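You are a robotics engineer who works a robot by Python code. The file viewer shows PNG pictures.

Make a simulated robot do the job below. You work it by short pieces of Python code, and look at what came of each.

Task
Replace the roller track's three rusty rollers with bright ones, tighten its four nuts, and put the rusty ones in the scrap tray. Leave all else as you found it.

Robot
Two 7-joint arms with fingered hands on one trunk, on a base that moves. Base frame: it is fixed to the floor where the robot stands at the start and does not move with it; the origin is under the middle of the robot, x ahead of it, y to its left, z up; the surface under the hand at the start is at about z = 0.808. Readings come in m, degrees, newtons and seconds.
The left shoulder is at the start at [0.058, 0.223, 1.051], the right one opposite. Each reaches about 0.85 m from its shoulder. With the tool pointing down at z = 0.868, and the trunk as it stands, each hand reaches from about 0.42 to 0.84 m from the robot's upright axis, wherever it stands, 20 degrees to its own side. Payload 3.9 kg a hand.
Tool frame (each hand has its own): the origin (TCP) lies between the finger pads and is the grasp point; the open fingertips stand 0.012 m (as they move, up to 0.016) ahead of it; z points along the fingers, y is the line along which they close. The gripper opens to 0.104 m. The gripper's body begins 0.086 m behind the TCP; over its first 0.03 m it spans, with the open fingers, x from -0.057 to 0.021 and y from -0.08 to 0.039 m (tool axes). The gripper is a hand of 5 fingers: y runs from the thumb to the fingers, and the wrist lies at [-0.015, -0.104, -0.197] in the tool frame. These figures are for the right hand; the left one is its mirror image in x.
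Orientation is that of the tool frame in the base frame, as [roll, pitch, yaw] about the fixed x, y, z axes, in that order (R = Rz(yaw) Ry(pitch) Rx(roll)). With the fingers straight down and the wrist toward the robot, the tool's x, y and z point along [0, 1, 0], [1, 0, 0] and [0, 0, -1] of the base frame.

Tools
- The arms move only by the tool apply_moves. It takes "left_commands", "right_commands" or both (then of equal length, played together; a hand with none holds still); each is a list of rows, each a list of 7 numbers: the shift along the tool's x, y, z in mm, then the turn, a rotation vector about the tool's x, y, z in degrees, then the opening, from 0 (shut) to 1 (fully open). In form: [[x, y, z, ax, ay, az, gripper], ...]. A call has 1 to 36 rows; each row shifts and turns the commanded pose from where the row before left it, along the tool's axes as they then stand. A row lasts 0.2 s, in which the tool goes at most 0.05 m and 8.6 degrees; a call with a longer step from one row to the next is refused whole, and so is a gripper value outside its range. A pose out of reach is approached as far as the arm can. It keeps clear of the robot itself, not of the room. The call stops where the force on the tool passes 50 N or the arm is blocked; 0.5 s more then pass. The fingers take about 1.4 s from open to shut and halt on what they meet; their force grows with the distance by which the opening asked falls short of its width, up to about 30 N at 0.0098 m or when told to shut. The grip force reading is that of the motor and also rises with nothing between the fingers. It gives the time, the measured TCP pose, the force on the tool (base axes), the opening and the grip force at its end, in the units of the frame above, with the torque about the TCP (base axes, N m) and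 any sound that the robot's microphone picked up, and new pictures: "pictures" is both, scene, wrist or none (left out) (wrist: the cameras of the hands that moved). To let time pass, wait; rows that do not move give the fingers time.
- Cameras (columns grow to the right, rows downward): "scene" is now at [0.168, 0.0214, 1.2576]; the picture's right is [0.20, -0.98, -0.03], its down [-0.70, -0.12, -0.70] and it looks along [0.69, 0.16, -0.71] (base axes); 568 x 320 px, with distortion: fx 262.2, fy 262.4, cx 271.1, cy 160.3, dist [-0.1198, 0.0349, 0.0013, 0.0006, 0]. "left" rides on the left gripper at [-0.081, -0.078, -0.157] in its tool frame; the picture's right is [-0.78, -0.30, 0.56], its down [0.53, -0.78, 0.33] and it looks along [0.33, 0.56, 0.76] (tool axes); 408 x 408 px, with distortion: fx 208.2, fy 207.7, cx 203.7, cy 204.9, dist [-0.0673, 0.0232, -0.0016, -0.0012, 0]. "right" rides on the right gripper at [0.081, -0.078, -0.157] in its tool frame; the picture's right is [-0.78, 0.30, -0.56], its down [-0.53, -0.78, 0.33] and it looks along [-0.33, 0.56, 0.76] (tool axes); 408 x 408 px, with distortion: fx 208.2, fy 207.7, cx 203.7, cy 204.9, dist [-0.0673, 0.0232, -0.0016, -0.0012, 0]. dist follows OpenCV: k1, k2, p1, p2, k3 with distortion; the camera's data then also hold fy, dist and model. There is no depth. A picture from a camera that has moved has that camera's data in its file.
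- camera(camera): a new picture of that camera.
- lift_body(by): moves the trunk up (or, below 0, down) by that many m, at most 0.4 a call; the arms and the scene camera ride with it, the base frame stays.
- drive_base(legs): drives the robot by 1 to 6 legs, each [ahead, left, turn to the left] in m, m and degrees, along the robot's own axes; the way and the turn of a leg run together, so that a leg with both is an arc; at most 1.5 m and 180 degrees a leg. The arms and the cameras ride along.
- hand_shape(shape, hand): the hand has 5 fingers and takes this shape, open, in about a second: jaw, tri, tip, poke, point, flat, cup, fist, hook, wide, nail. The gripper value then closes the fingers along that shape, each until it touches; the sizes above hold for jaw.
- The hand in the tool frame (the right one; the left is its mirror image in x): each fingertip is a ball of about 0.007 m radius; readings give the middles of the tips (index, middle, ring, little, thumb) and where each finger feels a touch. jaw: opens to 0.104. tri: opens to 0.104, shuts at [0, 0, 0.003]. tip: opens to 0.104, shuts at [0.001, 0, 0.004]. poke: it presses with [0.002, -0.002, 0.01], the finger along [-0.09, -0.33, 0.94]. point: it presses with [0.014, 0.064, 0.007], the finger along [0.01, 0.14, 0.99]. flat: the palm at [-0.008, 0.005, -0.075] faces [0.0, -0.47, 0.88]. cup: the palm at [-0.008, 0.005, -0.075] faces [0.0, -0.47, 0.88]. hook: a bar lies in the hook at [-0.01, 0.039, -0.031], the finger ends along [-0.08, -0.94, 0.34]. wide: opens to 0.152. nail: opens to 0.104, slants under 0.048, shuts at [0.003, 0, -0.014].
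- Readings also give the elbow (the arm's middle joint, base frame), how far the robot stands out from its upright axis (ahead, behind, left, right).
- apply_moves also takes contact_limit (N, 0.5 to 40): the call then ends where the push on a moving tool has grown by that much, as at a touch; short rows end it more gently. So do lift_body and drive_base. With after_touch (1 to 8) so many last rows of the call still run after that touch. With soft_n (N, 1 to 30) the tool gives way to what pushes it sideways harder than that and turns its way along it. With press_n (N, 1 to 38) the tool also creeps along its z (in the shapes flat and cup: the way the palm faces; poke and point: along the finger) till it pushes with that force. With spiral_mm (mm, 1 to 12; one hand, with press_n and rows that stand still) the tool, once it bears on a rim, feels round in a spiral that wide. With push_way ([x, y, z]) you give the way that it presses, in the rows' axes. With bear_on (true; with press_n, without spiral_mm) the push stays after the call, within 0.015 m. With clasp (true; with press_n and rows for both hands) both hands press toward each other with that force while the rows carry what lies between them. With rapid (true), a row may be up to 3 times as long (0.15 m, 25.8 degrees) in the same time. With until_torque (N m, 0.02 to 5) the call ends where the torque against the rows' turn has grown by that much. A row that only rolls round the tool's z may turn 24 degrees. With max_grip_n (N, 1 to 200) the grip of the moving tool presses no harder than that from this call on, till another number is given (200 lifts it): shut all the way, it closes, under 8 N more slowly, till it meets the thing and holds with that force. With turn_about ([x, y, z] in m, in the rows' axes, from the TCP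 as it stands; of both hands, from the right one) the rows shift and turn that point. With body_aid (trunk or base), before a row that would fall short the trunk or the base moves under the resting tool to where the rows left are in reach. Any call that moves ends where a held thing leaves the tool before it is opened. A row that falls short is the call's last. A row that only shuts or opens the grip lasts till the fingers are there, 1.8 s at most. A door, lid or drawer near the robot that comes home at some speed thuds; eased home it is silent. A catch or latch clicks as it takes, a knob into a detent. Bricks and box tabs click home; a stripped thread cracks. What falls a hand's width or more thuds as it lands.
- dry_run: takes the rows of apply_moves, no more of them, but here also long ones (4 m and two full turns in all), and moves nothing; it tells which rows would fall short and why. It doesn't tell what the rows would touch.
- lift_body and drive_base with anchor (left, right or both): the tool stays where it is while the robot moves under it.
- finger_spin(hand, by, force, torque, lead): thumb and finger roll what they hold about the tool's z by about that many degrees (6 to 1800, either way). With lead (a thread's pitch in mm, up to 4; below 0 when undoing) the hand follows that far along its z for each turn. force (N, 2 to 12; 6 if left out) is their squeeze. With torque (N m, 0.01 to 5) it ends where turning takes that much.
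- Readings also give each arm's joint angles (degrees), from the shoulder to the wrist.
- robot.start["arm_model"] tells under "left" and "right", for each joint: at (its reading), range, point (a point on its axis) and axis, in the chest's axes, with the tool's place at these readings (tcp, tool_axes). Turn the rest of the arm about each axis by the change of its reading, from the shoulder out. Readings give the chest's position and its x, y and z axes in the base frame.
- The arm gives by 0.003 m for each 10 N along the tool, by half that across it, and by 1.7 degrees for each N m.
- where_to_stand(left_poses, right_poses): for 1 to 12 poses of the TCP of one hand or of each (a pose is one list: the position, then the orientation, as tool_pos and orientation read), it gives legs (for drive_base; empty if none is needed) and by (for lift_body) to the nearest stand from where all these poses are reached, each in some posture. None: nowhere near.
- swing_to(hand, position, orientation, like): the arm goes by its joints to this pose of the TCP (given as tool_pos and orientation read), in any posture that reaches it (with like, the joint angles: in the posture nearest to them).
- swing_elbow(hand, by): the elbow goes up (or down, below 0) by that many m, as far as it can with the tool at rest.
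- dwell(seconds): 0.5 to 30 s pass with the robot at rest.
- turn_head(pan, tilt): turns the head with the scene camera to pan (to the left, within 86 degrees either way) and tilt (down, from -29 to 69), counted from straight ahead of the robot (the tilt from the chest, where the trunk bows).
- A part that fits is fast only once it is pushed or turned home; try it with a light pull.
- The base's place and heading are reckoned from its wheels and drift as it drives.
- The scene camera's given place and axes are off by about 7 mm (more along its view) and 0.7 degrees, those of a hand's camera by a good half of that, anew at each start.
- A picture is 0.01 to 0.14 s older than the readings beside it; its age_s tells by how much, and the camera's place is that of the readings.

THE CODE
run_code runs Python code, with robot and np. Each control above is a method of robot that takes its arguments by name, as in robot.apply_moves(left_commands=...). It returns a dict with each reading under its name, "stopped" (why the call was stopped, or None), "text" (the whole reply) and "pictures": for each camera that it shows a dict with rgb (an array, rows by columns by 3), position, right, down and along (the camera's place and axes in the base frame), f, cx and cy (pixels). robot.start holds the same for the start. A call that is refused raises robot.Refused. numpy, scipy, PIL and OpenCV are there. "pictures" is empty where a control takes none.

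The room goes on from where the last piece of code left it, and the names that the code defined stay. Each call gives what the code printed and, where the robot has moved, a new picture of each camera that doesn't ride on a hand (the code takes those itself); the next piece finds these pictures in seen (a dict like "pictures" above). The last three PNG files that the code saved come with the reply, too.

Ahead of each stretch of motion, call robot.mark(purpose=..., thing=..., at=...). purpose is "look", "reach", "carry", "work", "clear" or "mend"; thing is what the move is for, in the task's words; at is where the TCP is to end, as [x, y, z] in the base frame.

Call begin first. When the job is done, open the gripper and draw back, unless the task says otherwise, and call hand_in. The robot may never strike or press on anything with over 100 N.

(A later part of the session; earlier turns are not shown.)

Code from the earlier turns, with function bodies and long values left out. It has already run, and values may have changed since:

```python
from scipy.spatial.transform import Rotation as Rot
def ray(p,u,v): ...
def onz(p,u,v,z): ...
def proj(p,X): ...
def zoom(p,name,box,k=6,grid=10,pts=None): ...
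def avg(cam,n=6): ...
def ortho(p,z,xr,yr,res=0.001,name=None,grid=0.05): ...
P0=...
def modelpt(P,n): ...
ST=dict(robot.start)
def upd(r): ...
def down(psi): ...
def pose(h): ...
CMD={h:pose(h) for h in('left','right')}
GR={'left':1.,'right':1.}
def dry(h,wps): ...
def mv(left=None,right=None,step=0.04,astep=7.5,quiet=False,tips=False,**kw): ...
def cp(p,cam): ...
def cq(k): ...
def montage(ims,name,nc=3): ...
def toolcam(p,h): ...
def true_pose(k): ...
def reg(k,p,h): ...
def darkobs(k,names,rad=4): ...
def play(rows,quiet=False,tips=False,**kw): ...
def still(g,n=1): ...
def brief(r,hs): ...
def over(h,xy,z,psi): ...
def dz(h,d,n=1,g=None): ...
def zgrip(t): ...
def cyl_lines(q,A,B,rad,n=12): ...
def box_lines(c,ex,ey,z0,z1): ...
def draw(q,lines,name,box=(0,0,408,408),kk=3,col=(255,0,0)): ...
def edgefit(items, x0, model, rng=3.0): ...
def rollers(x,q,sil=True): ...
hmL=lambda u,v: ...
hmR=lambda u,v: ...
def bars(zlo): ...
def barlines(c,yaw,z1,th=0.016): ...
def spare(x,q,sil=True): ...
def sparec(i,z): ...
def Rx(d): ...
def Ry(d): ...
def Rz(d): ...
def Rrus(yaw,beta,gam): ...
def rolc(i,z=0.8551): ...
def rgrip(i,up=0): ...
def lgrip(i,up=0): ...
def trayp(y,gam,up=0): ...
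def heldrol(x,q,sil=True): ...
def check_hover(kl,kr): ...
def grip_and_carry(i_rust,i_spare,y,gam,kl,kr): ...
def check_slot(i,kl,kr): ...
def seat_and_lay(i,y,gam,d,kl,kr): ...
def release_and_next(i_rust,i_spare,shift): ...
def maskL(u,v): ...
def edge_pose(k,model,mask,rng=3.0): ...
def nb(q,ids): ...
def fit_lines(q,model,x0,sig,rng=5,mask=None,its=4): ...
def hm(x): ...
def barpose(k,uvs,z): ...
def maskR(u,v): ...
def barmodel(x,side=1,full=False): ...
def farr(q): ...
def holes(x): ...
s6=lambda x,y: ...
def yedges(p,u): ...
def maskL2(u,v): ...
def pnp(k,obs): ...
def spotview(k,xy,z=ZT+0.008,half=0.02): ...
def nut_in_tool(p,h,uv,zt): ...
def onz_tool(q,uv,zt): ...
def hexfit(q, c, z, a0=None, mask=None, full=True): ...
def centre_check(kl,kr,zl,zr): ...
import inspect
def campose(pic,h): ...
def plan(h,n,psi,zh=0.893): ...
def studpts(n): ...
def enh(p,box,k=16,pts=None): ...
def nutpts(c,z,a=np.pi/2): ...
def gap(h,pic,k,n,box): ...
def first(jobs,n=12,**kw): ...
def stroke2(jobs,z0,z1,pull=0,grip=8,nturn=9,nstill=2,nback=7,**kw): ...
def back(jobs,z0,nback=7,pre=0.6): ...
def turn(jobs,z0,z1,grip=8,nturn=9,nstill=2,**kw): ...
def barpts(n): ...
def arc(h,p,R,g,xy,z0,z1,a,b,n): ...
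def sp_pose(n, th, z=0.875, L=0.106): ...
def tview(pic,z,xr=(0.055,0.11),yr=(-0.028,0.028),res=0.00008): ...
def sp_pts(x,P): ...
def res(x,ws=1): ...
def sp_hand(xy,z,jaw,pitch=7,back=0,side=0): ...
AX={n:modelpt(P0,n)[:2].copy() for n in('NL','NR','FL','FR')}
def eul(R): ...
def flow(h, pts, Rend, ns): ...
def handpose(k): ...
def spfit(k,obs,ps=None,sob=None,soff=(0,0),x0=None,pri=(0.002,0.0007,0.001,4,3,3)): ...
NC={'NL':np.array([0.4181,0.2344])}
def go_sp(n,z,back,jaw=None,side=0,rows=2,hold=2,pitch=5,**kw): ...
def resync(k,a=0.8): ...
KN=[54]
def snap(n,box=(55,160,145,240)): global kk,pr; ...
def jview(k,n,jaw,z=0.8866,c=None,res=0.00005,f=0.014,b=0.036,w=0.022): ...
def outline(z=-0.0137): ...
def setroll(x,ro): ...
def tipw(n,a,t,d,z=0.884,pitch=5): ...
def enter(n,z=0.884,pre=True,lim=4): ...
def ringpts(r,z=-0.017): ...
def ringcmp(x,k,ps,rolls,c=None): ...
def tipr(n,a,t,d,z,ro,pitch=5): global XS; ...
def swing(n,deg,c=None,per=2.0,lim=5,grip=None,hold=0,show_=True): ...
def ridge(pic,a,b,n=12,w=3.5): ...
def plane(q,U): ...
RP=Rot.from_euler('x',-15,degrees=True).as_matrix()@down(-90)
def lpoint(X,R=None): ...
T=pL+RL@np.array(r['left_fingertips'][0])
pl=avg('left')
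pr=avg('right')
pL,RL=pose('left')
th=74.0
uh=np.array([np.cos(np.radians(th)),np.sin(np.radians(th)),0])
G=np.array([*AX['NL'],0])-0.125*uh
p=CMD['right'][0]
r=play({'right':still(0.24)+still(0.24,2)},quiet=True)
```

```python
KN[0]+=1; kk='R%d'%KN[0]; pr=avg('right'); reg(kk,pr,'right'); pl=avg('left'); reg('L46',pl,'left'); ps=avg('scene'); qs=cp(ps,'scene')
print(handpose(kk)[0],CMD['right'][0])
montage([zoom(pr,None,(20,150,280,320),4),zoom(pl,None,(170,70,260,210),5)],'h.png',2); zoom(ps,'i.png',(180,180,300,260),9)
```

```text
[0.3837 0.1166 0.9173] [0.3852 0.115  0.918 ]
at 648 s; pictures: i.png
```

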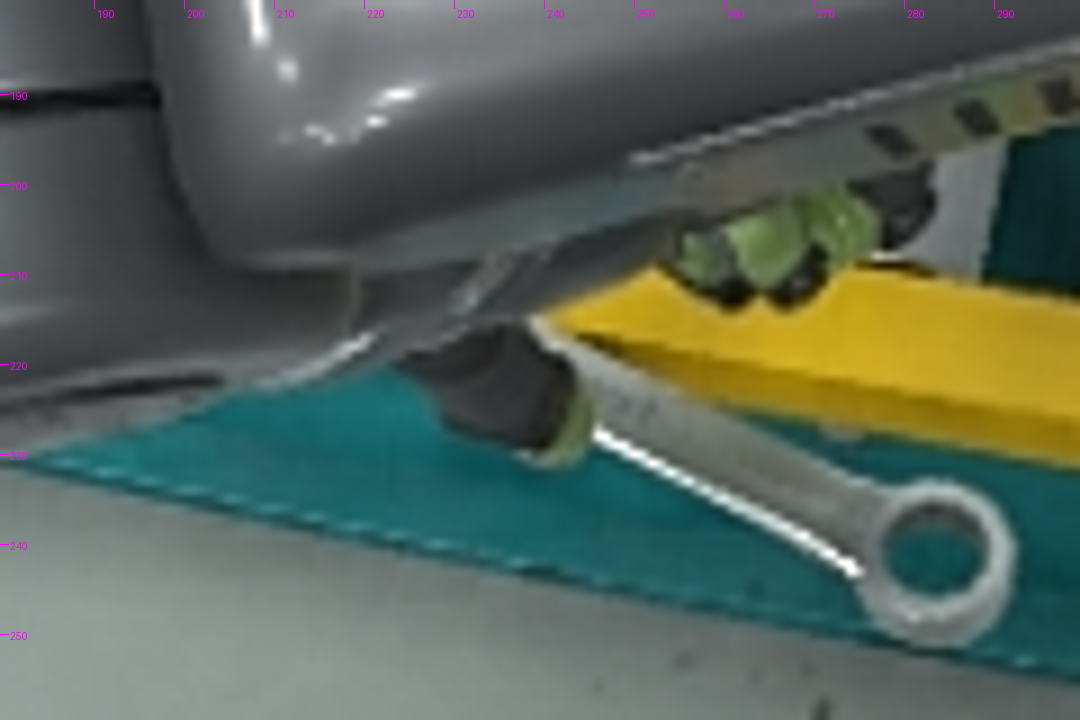

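```python
import time; time.sleep(0.3)
montage([zoom(pr,None,(20,150,280,330),4),zoom(pl,None,(170,70,260,210),5)],'a.png',2)
ortho(cq(kk),0.885,(0.34,0.45),(0.04,0.26),0.0002,'b.png',0.01)
for z in(0.885,0.888,0.891,0.894):
    X=onz(qs,283.3,240.2,z); d=X[:2]-AX['NL']; print(z,X.round(4),np.linalg.norm(d).round(4),np.degrees(np.arctan2(-d[1],-d[0])).round(1))
```

```text
0.885 [0.3665 0.0561 0.885 ] 0.1869 73.5
0.888 [0.365  0.0558 0.888 ] 0.1876 73.0
0.891 [0.3634 0.0555 0.891 ] 0.1883 72.6
0.894 [0.3618 0.0553 0.894 ] 0.189 72.2
at 648 s; pictures: b.png
```

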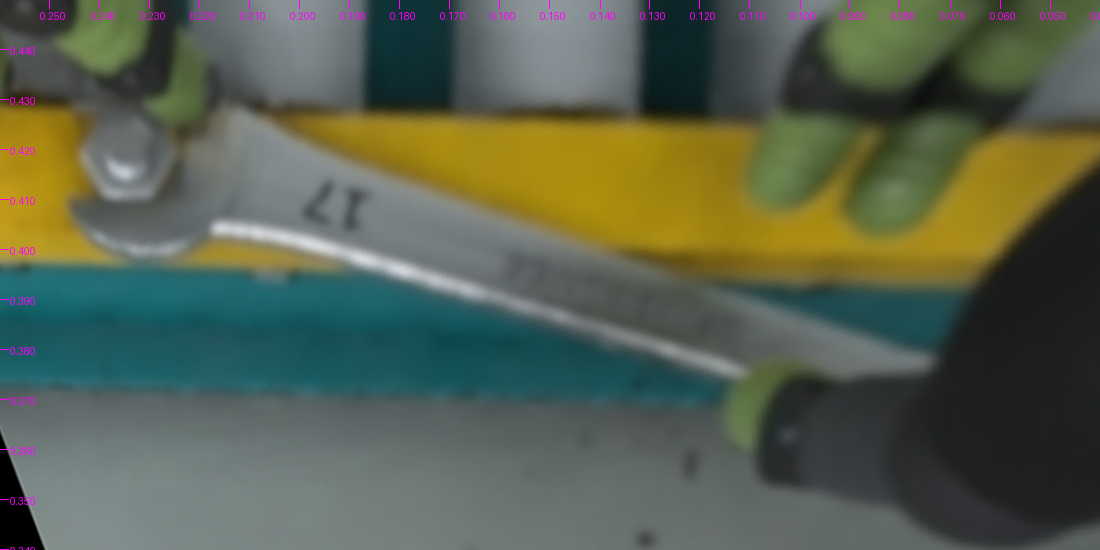

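```python
ql=cq('L46'); uh=np.array([np.cos(np.radians(73)),np.sin(np.radians(73)),0]); vh=np.array([-uh[1],uh[0],0]); c0=np.array([*AX['NL'],0])
E=[c0-s*uh+0.0085*vh+[0,0,z] for s in(0.06,0.09,0.125,0.16) for z in(0.88,0.885)]
zoom(pl,'a.png',(175,70,245,210),8,pts=proj(ql,E+[[*AX['NL'],0.8905]]+barpts('NL')))
q=cq(kk); uv=proj(q,[[0.396,0.178,0.885],[0.3765,0.115,0.885]]); H=ridge(pr,uv[0],uv[1],10,2.5); n1,d1=plane(q,H)
S=ridge(ps,(247,228.3),(273,242),6,2)
for u in S:
    o,d=ray(qs,*u); X=o+d*(d1-n1@o)/(n1@d); print(u.round(1),X.round(4),np.linalg.norm(X[:2]-AX['NL']).round(3))
print(n1)
```

```text
[247.  228.3] [0.3818 0.121  0.8769] 0.12
[252.2 231. ] [0.3809 0.1121 0.872 ] 0.129
[257.5 233.7] [0.3795 0.1028 0.8684] 0.138
[262.8 236.2] [0.3766 0.0929 0.8683] 0.149
[268.  238.9] [0.3758 0.0839 0.8633] 0.158
[273.  241.9] [0.3796 0.0764 0.8476] 0.164
[-0.8975  0.2711 -0.3478]
at 648 s; pictures: a.png
```

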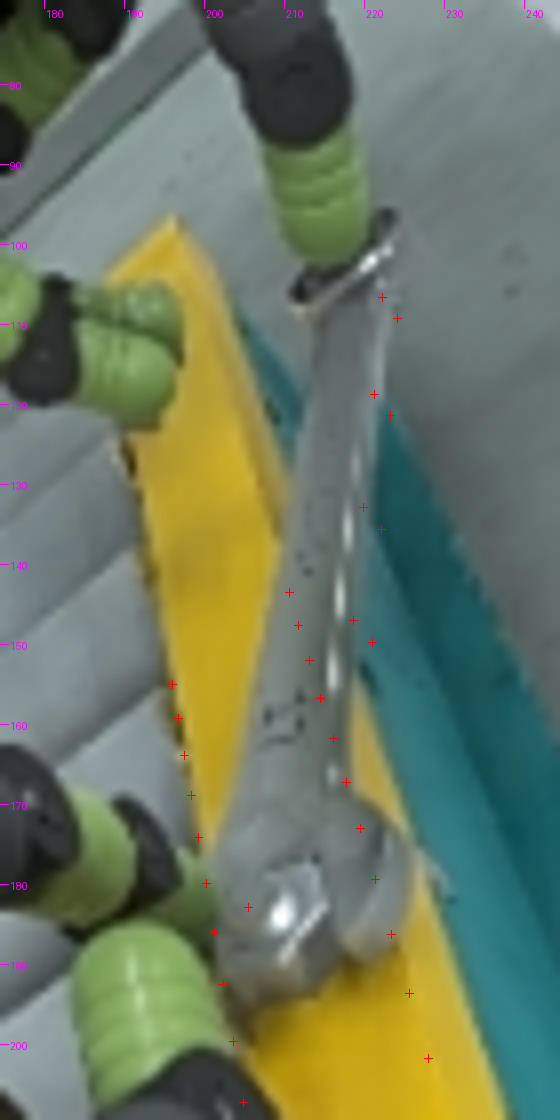

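```python
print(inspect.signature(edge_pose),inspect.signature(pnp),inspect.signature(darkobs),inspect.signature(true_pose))
cy,sy=np.cos(P0['yaw']),np.sin(P0['yaw'])
def trk(x,y,z): return [P0['cx']+x*cy-y*sy,P0['cy']+x*sy+y*cy,z]
REFP=[trk(-0.1101+a,b,z) for a in(-0.013,0.013) for b in(-0.19,0.19) for z in(0.8785,0.8625)]+[[*AX[n],0.8905] for n in AX]+[modelpt(P0,n) for n in('hnl','hnr')]
zoom(pl,'a.png',(150,60,290,280),5,pts=proj(ql,REFP))
zoom(pr,'b.png',(0,120,300,340),5,pts=proj(cq(kk),REFP+barpts('NL')))
```

```text
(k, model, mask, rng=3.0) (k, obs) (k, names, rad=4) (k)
at 648 s; pictures: a.png, b.png
```

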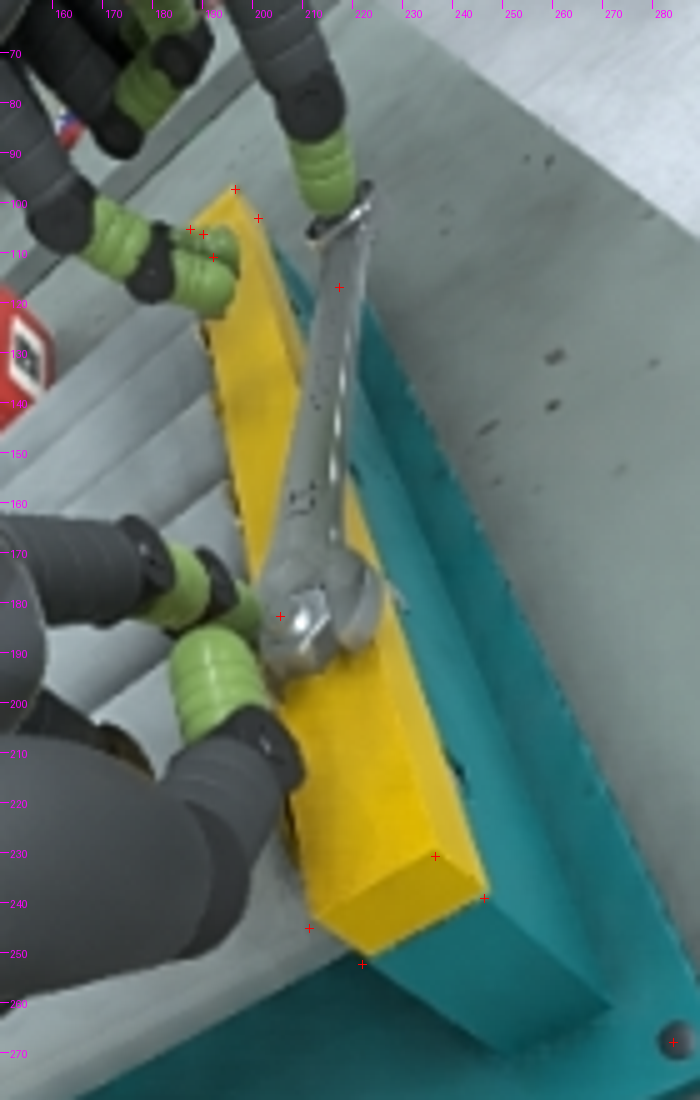

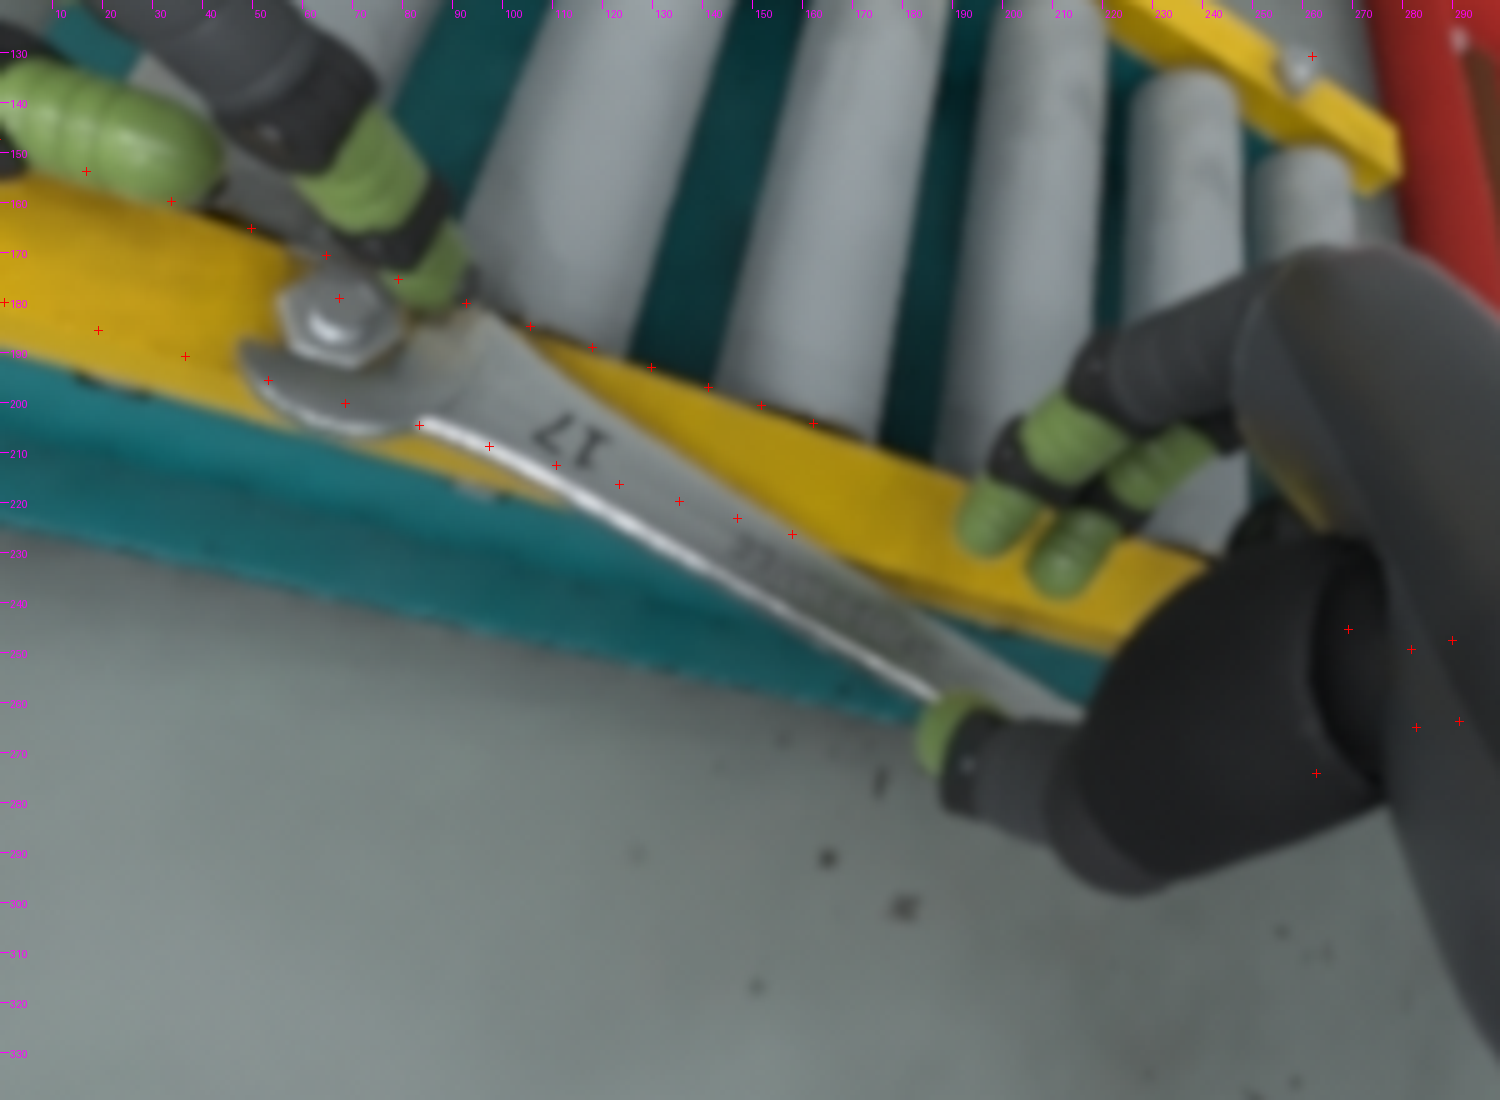

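```python
def tri2(q1,u1,q2,u2):
    o1,d1=ray(q1,*u1); o2,d2=ray(q2,*u2); t=np.linalg.lstsq(np.stack([d1,-d2],1),o2-o1,rcond=None)[0]; A,B=o1+d1*t[0],o2+d2*t[1]; return (A+B)/2,np.linalg.norm(A-B)
print(tri2(ql,(217.0,102.3),qs,(283.3,240.2)))
U=ridge(pl,(218.6,130),(216.2,155),6,2); n2,d2=plane(ql,U); print(n2)
for u in S:
    o,d=ray(qs,*u); X=o+d*(d2-n2@o)/(n2@d); print('s',X.round(4),np.linalg.norm(X[:2]-AX['NL']).round(3))
for u in H[::3]:
    o,d=ray(q,*u); X=o+d*(d2-n2@o)/(n2@d); print('h',X.round(4),np.linalg.norm(X[:2]-AX['NL']).round(3))
zoom(pl,'a.png',(200,88,235,135),20,grid=5)
```

```text
(array([0.3672, 0.0559, 0.8854]), np.float64(0.0015207860417101359))
[-0.7193  0.2268 -0.6566]
s [0.3763 0.1186 0.8867] 0.124
s [0.3727 0.1087 0.8873] 0.135
s [0.3693 0.099  0.8877] 0.145
s [0.3665 0.0895 0.8874] 0.155
s [0.363  0.0802 0.8881] 0.165
s [0.3579 0.0709 0.8905] 0.175
h [0.3951 0.1784 0.8868] 0.062
h [0.3898 0.1586 0.8857] 0.082
h [0.3834 0.1376 0.8855] 0.104
h [0.3766 0.1151 0.8853] 0.128
at 648 s; pictures: a.png
```

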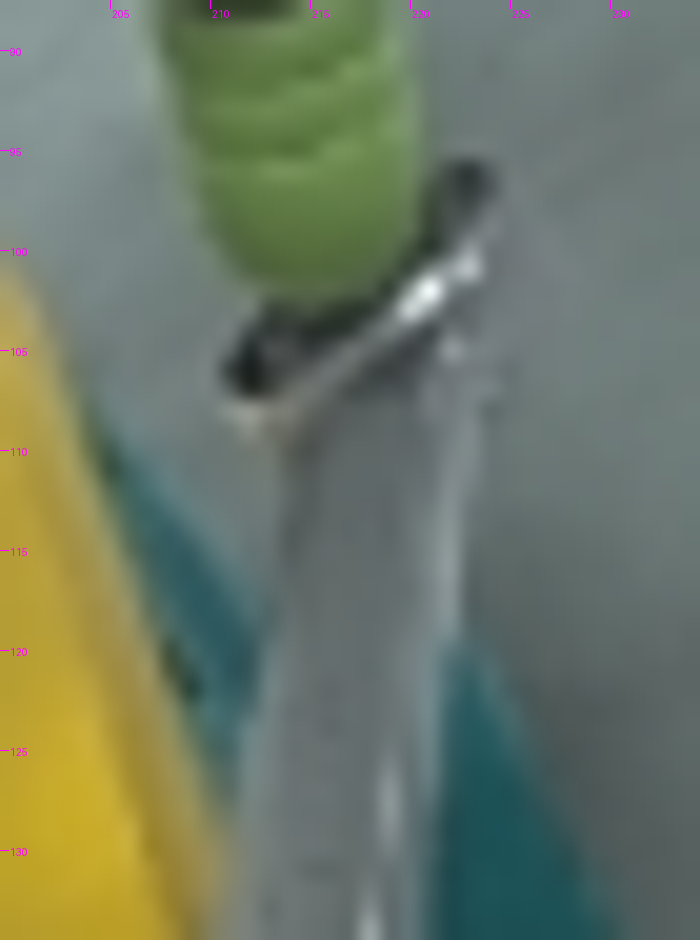

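```python
th=73.2; uh=np.array([np.cos(np.radians(th)),np.sin(np.radians(th)),0]); vh=np.array([-uh[1],uh[0],0]); c0=np.array([*AX['NL'],0])
resync(kk,0.8); G=c0-0.153*uh+0.002*vh
robot.mark(purpose='reach',thing='spanner',at=[float(G[0]),float(G[1]),0.885])
r=mv(right=[(G+[0,0,0.900],down(th-90),None,2)],quiet=True)
r=mv(right=[(G+[0,0,0.8852],None,None,3)],contact_limit=2.5,quiet=True); brief(r,('right',))
if not r['stopped']:
    r=mv(right=[(G-0.001*vh+[0,0,0.8852],None,0.15,1)],quiet=True,max_grip_n=10)
    r=play({'right':still(0,3)},quiet=True); brief(r,('left','right')); print(r['right_fingertips'])
pl=avg('left'); pr=avg('right')
montage([zoom(pr,None,(140,190,260,310),6),zoom(pl,None,(180,70,250,140),10)],'a.png',2)
```

```text
t 650 
  r pos [0.3747, 0.0894, 0.8863] F None T [0.02, -0.03, -0.02] w 0.0241 gf 0.1 touch []
t 652 
  l pos [0.444, 0.2851, 0.8729] F [0.73, 0.31, 5.7] T [-0.36, 0.07, 0.04] w 0.0960 gf 0.1 touch [[-0.0147, 0.0609, 0.0039]]
  r pos [0.3738, 0.0902, 0.8854] F [0.21, -0.29, 0.03] T [-0.01, -0.01, -0.01] w 0.0164 gf 10.1 touch [[0.0095, 0.01, 0.0044], [-0.0084, 0.0087, 0.0039], [-0.0001, -0.007, 0.0041]]
[[0.0088, 0.0149, 0.0036], [-0.0091, 0.0153, 0.0033], [-0.0253, -0.0062, -0.0651], [-0.0363, -0.0077, -0.0699], [0.0003, -0.0117, 0.0015]]
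at 652 s; pictures: scene, a.png
```

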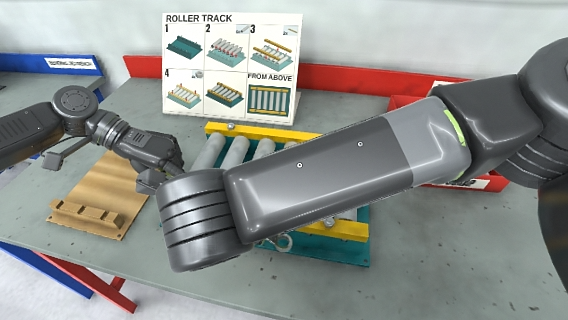

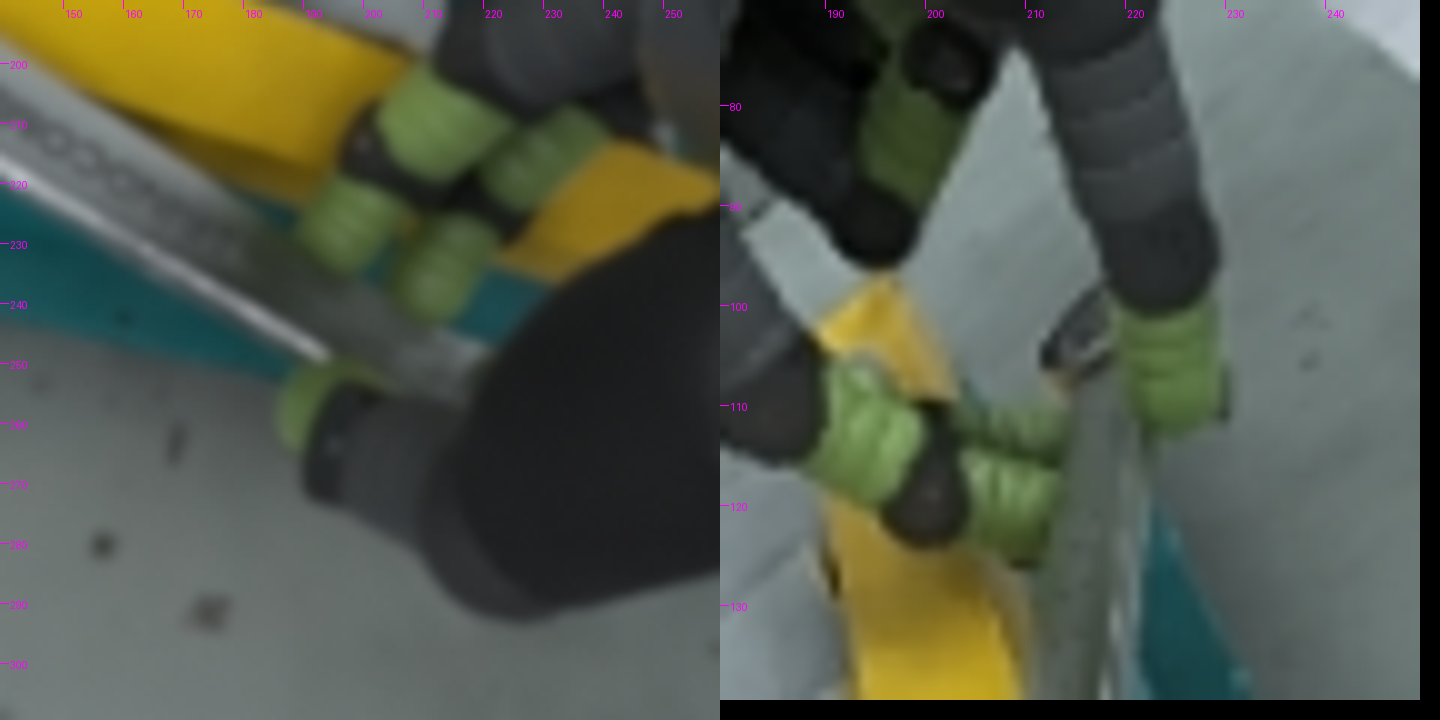

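```python
NC['NL']=AX['NL']+[-0.0005,-0.0003]
def tq(n,r):
    c=np.array([*NC[n],0]); F=np.array(r['right_mean force'] if not r['stopped'] else r['right_contact_force']); d=pose('right')[0]-c
    return float(np.cross(d,F)[2]+r['right_torque'][2]), float(np.degrees(np.arctan2(-d[1],-d[0]))),F
robot.mark(purpose='work',thing='near-left nut',at=[0.33,0.11,0.885])
CMD['right']=(CMD['right'][0]+[0,0,-0.0005],CMD['right'][1])
for i in range(3):
    r=swing('NL',6,lim=10,grip=15,hold=3); t,a,F=tq('NL',r); print('>>> torque %.2f at %.1f'%(t,a))
    if r['stopped'] or t>1.0: break
snap('NL',(10,130,130,230))
```

```text
t 653 stopped in row 5 (right hand): the force on the tool changed by as much as was asked; the commanded pose now lies on the row's line, as far along as the tool got
  r pos [0.3629, 0.0947, 0.8902] F [4.73, -2.6, 7.7] T [0.06, -0.06, -0.01] w 0.0106 gf 14.8 touch [[0.0082, 0.0079, 0.0074], [-0.006, 0.0098, 0.0095], [-0.0034, -0.0065, 0.0092]]
F [ 1.5 -1.6  2.8] torque on nut 0.29 handle dir 68.1
>>> torque 0.29 at 68.1
R64 hand-cmd [ 0.  -0.  -0.6] head [0.3937 0.1728 0.8844]
at 653 s; pictures: scene
```

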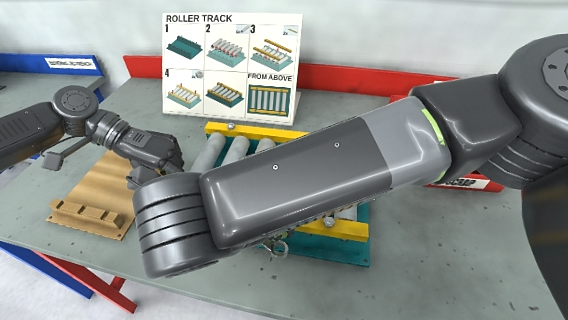

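```python
pl=avg('left'); reg('L47',pl,'left'); print(ST['left_tool_pos'],ST['left_contact_force'],ST['left_touch'],r['right_fingertips'])
montage([zoom(pr,None,(10,130,260,310),4),zoom(pl,None,(180,70,260,210),6)],'a.png',2)
```

```text
[0.4436, 0.2852, 0.873] [-1.6, 1.5, 6.0] [[-0.0138, 0.0621, 0.0055], None, None, None, None] [[0.0081, 0.0106, 0.0028], [-0.0089, 0.013, 0.0035], [-0.0246, -0.004, -0.0648], [-0.0367, -0.006, -0.0702], [0.0011, -0.0057, 0.0013]]
at 653 s; pictures: a.png
```

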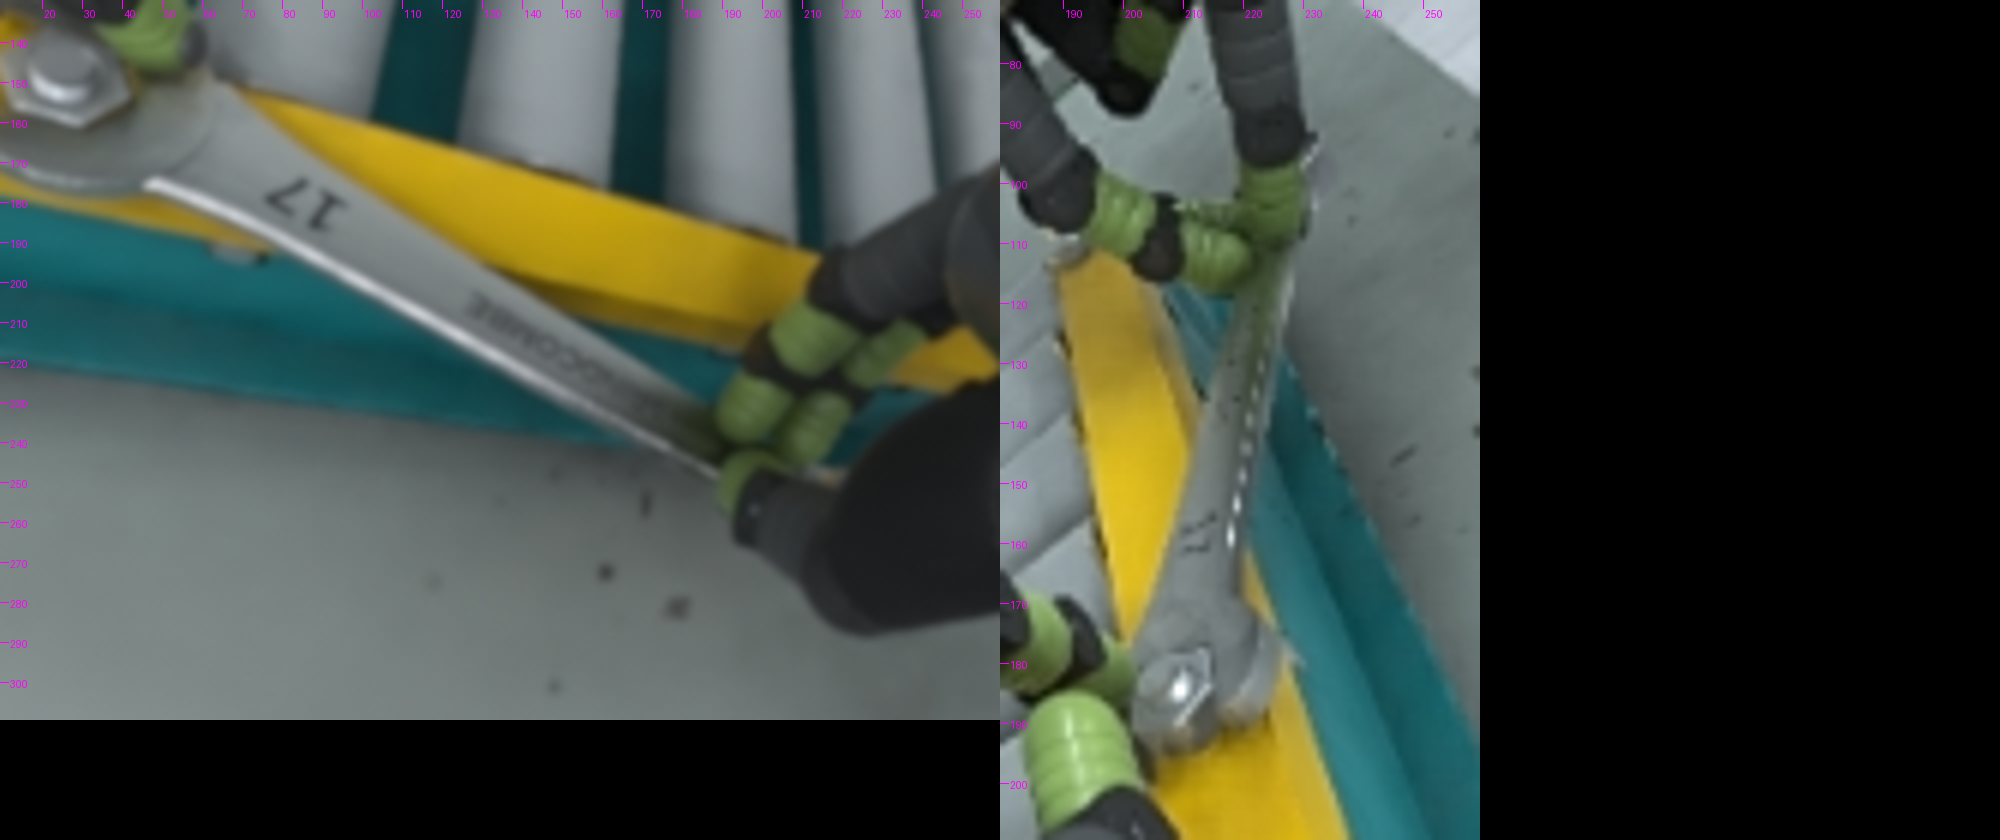

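```python
robot.mark(purpose='mend',thing='spanner',at=[0.362,0.094,0.882])
CMD['right']=(CMD['right'][0],down(68.3-90))
r=play({'right':still(0.24)},quiet=True); brief(r,('right',))
pr=avg('right'); KN[0]+=1; kk='R%d'%KN[0]; reg(kk,pr,'right'); pl=avg('left'); reg('L48',pl,'left'); ps=avg('scene')
p,R=handpose(kk); print(p,eul(R),CMD['right'][0])
a=ortho(cq(kk),0.882,(0.33,0.44),(0.06,0.25),0.0002,None,0.01)
montage([a,zoom(pl,None,(190,70,260,140),8)],'a.png',2)
```

```text
t 654 
  r pos [0.3617, 0.0932, 0.8881] F [0.64, -0.54, 1.23] T [0.01, -0.01, -0.02] w 0.0246 gf 0.0 touch []
[0.3622 0.0934 0.8881] [179.64972612814594, -0.04652915633117058, 66.4552560909666] [0.3629 0.0947 0.8902]
at 654 s; pictures: scene, a.png
```

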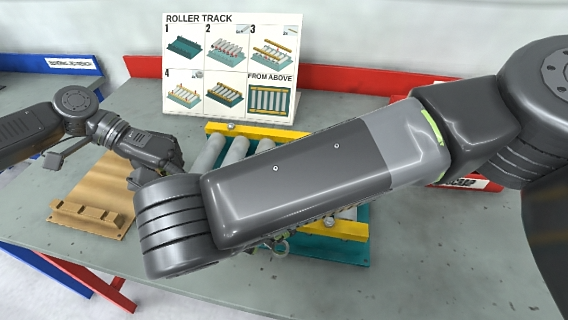

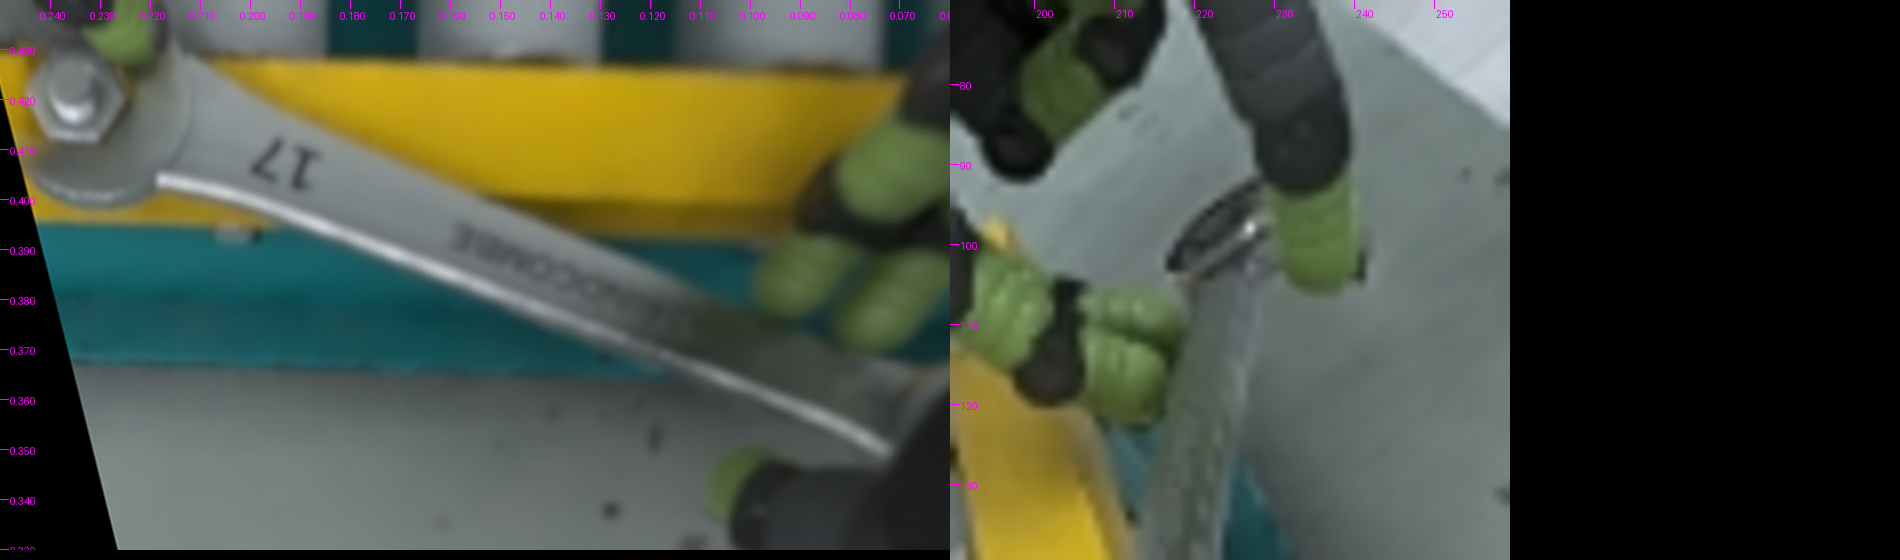

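```python
CMD['right']=(handpose(kk)[0].copy(),down(-23.5))
th=69.2; uh=np.array([np.cos(np.radians(th)),np.sin(np.radians(th)),0]); G=c0-0.150*uh
r=mv(right=[(G+[0,0,0.887],down(th-90),None,1),(G+[0,0,0.8818],None,None,2)],contact_limit=3,quiet=True); brief(r,('right',))
r=play({'right':still(0,3)},quiet=True,max_grip_n=10); brief(r,('left','right')); print(r['right_fingertips'])
pl=avg('left'); pr=avg('right')
montage([zoom(pr,None,(140,190,260,310),6),zoom(pl,None,(190,70,260,140),10)],'a.png',2)
```

```text
t 656 
  r pos [0.3666, 0.0948, 0.881] F None T [-0.01, 0.01, 0.03] w 0.0246 gf 0.0 touch []
t 657 
  l pos [0.4439, 0.2854, 0.8733] F [-0.3, -0.33, 6.49] T [-0.41, 0.09, -0.04] w 0.0959 gf 0.1 touch [[-0.0139, 0.062, 0.0039]]
  r pos [0.3667, 0.0948, 0.8806] F [0.33, -0.19, 0.09] T [0.02, 0.03, -0.08] w 0.0083 gf 10.1 touch [[0.0086, 0.0118, -0.0074], [-0.0086, 0.0104, -0.0076], [0.0005, -0.0037, -0.0068]]
[[0.0083, 0.0113, 0.0031], [-0.0094, 0.0082, 0.0022], [-0.0251, -0.007, -0.0626], [-0.036, -0.0062, -0.069], [0.0005, -0.0061, 0.0006]]
at 657 s; pictures: scene, a.png
```

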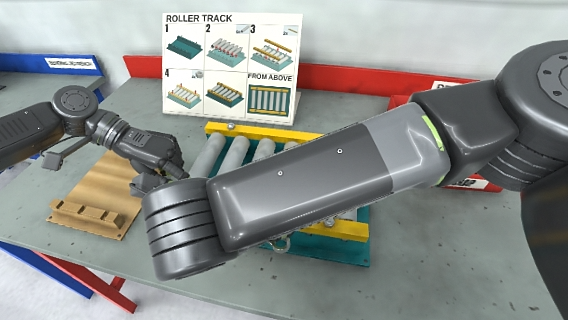

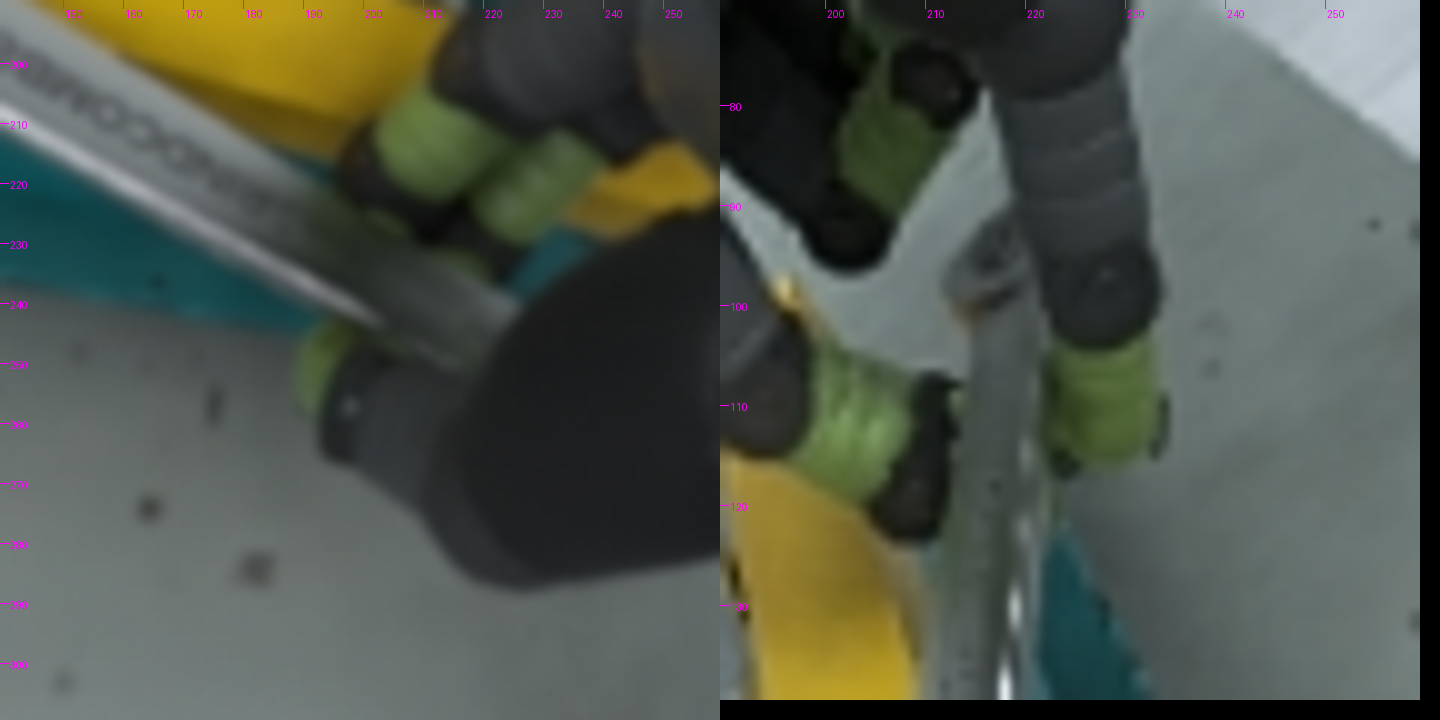

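```python
robot.mark(purpose='mend',thing='spanner',at=[0.354,0.061,0.884])
p=CMD['right'][0]
r=mv(right=[(p+[0,0,0.002],None,0.34,2)],quiet=True)
G=c0-0.1865*uh
r=mv(right=[(G+[0,0,0.8838],None,0.34,3),(G+[0,0,0.8838],None,0.34,1)],contact_limit=3,quiet=True); brief(r,('right',))
pl=avg('left'); reg('L49',pl,'left'); pr=avg('right'); KN[0]+=1; kk='R%d'%KN[0]; reg(kk,pr,'right'); print(handpose(kk)[0],G)
montage([zoom(pr,None,(140,190,260,310),6,pts=proj(toolcam(pr,'right'),[[0,0,-0.0015]])),zoom(pl,None,(190,70,260,140),10)],'a.png',2)
```

```text
t 662 
  r pos [0.354, 0.0612, 0.8832] F None T [0.01, 0.01, 0.01] w 0.0357 gf 0.0 touch []
[0.3541 0.0614 0.8837] [0.3534 0.0608 0.    ]
at 662 s; pictures: scene, a.png
```

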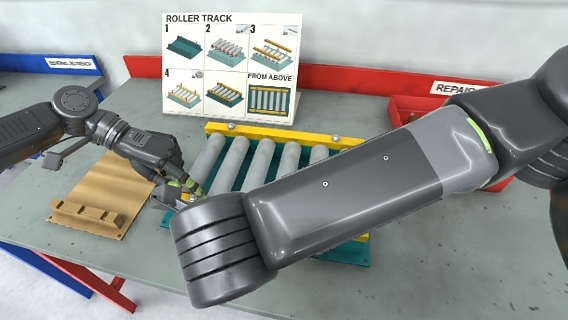

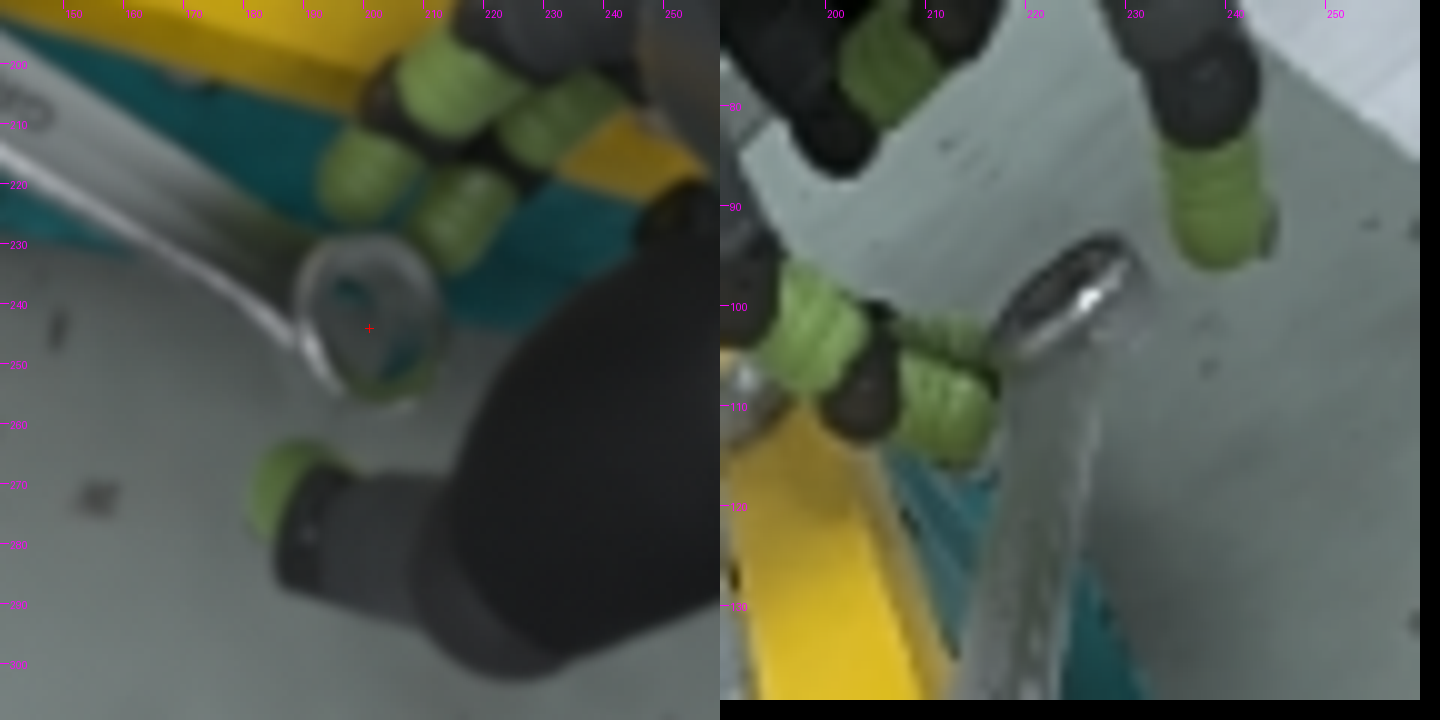

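```python
r=play({'right':still(0,3)},quiet=True,max_grip_n=14); brief(r,('right',)); print(r['right_fingertips'])
robot.mark(purpose='work',thing='near-left nut',at=[0.32,0.08,0.884])
good=all(t is not None and -0.002<t[2]<0.007 for t in [r['right_touch'][i] for i in(0,1,4)])
if good:
  for i in range(3):
    r=swing('NL',5,lim=10,hold=3,per=1.7); t,a,F=tq('NL',r); print('>>> torque %.2f at %.1f'%(t,a))
    if r['stopped'] or t>1.5 or abs(F[2])>3: break
pl=avg('left'); reg('L50',pl,'left'); pr=avg('right')
montage([zoom(pr,None,(140,190,260,310),6),zoom(pl,None,(190,60,280,210),5)],'a.png',2)
```

```text
t 663 
  r pos [0.3541, 0.0611, 0.8832] F [0.77, -0.06, -0.05] T [-0.01, -0.01, 0.0] w 0.0192 gf 10.3 touch [[0.0055, 0.0113, 0.004], [-0.0082, 0.0116, 0.0043], [0.0002, -0.0122, 0.0024]]
[[0.0089, 0.0159, 0.0034], [-0.0094, 0.0166, 0.0048], [-0.0247, -0.0066, -0.0629], [-0.0363, -0.0082, -0.0679], [0.0001, -0.0181, 0.003]]
t 665 
  r pos [0.3398, 0.067, 0.8842] F [2.7, -0.76, 0.06] T [-0.01, -0.02, 0.01] w 0.0200 gf 14.4 touch [[0.006, 0.013, 0.0041], [-0.0076, 0.0128, 0.0042], [0.0008, -0.0119, 0.0033]]
F [ 3.  -1.   0.2] torque on nut 0.59 handle dir 64.7
>>> torque 0.52 at 64.7
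t 667 
  r pos [0.3264, 0.0738, 0.884] F [3.67, -1.33, -0.14] T [0.02, -0.06, 0.04] w 0.0200 gf 14.4 touch [[0.0061, 0.0132, 0.0042], [-0.0078, 0.0122, 0.0042], [-0.0004, -0.0105, 0.0026]]
F [ 3.5 -0.9  0.2] torque on nut 0.69 handle dir 60.1
>>> torque 0.75 at 60.1
t 668 
  r pos [0.3124, 0.0823, 0.8839] F [3.69, -2.97, 0.18] T [-0.04, -0.03, 0.06] w 0.0195 gf 14.1 touch [[0.0057, 0.0129, 0.0037], [-0.0079, 0.014, 0.0039], [-0.0001, -0.0111, 0.003]]
F [ 2.8 -2.6  0.3] torque on nut 0.76 handle dir 55.0
>>> torque 0.94 at 55.0
at 668 s; pictures: scene, a.png
```

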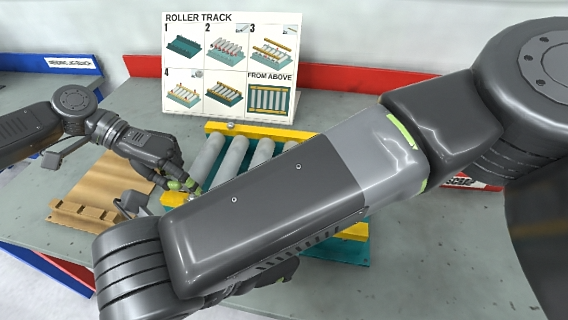

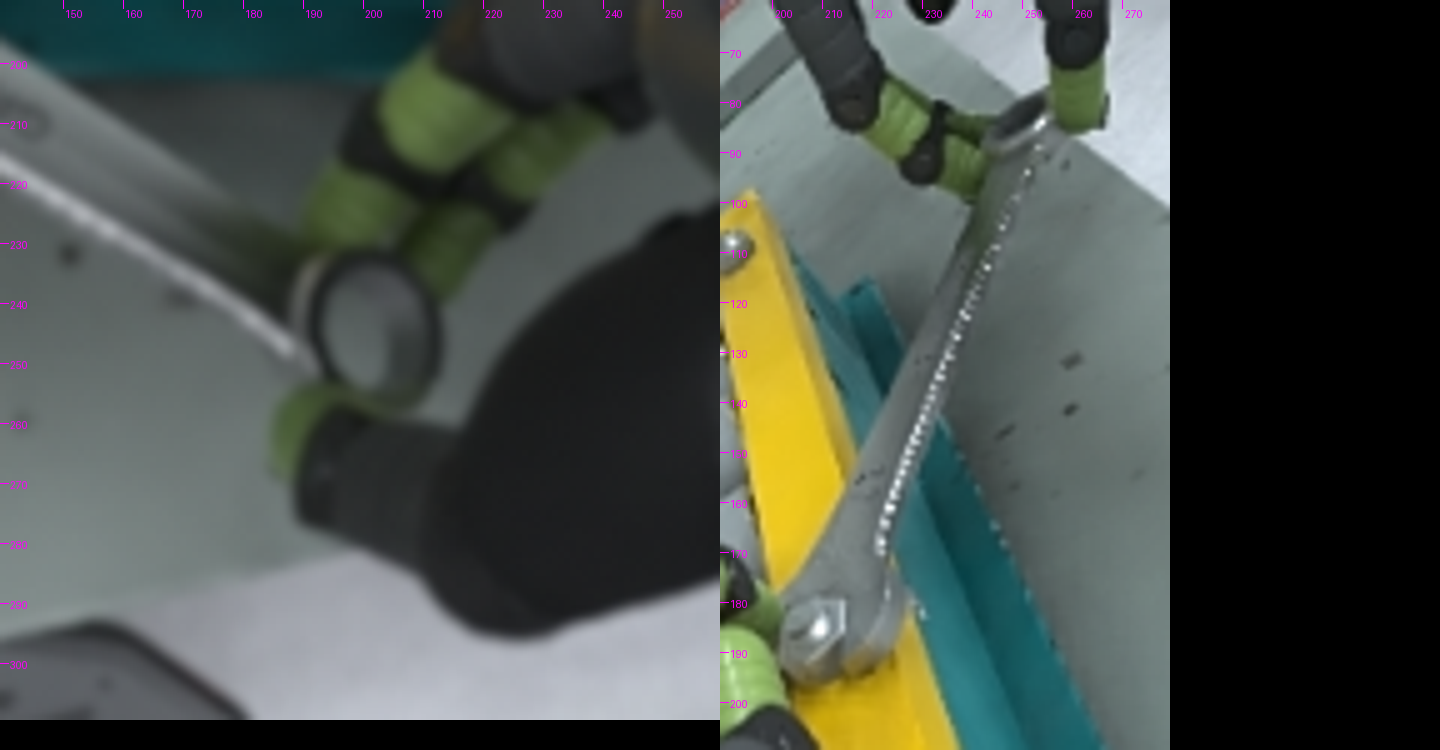

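```python
def swing_w(n,deg,per=5):
    p,R=CMD['right']; c=np.array([*NC[n],0]); k=int(np.ceil(abs(deg)/per)); w=[]
    for i in range(1,k+1):
        Q=Rot.from_euler('z',-deg*i/k,degrees=True).as_matrix(); w.append((c+Q@(p-c),Q@R,None,1))
    return w
print(dry('right',swing_w('NL',60))); print(ST['right_joint angles'],ST['right_elbow'])
def ring_pose(n,th,z=0.884,L=0.1865):
    c=AX[n]-L*np.array([np.cos(np.radians(th)),np.sin(np.radians(th))]); return np.array([c[0],c[1],z]),down(th-90)
for n in('NL','FL','FR','NR'):
    out=[]
    for th in(0,15,30,45,60,75,90,105,120,135,150,165,180):
        t=dry('right',[(np.array([0.40,-0.05,0.92]),down(-20),0),(*ring_pose(n,th,0.9),0),(*ring_pose(n,th),0)]).split('\n')[0]
        if 'every' in t: out.append(th)
    print(n,out)
```

```text
right hand would fall short: row 3, 4, 5, 6, 7, 8, 9, 10, 11, 12 (row 3: the arm would meet the robot's body; short by 0.017 m and 5.0 degrees; no clear posture reaches the last pose from here; it does with the base 0.0 m ahead and 0.2 to the left; with body_aid the robot looks for a place from which the rows are in reach)
right fingertips at the last pose, as now bent (base frame): [[0.241, 0.237, 0.879], [0.223, 0.238, 0.88], [0.21, 0.261, 0.95], [0.198, 0.265, 0.955], [0.236, 0.271, 0.881]]
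[121.9, -13.4, -94.8, 111.5, 92.2, -108.0, 156.8] [0.3525, -0.1293, 1.1602]
NL [45, 60, 75, 90, 105, 120, 135, 150, 165]
FL [45, 60, 75, 90, 105, 120]
FR [0, 15, 30, 45, 60, 75, 90, 105, 120]
NR [30, 90, 105, 120, 135, 150, 165, 180]
at 668 s; pictures: scene
```

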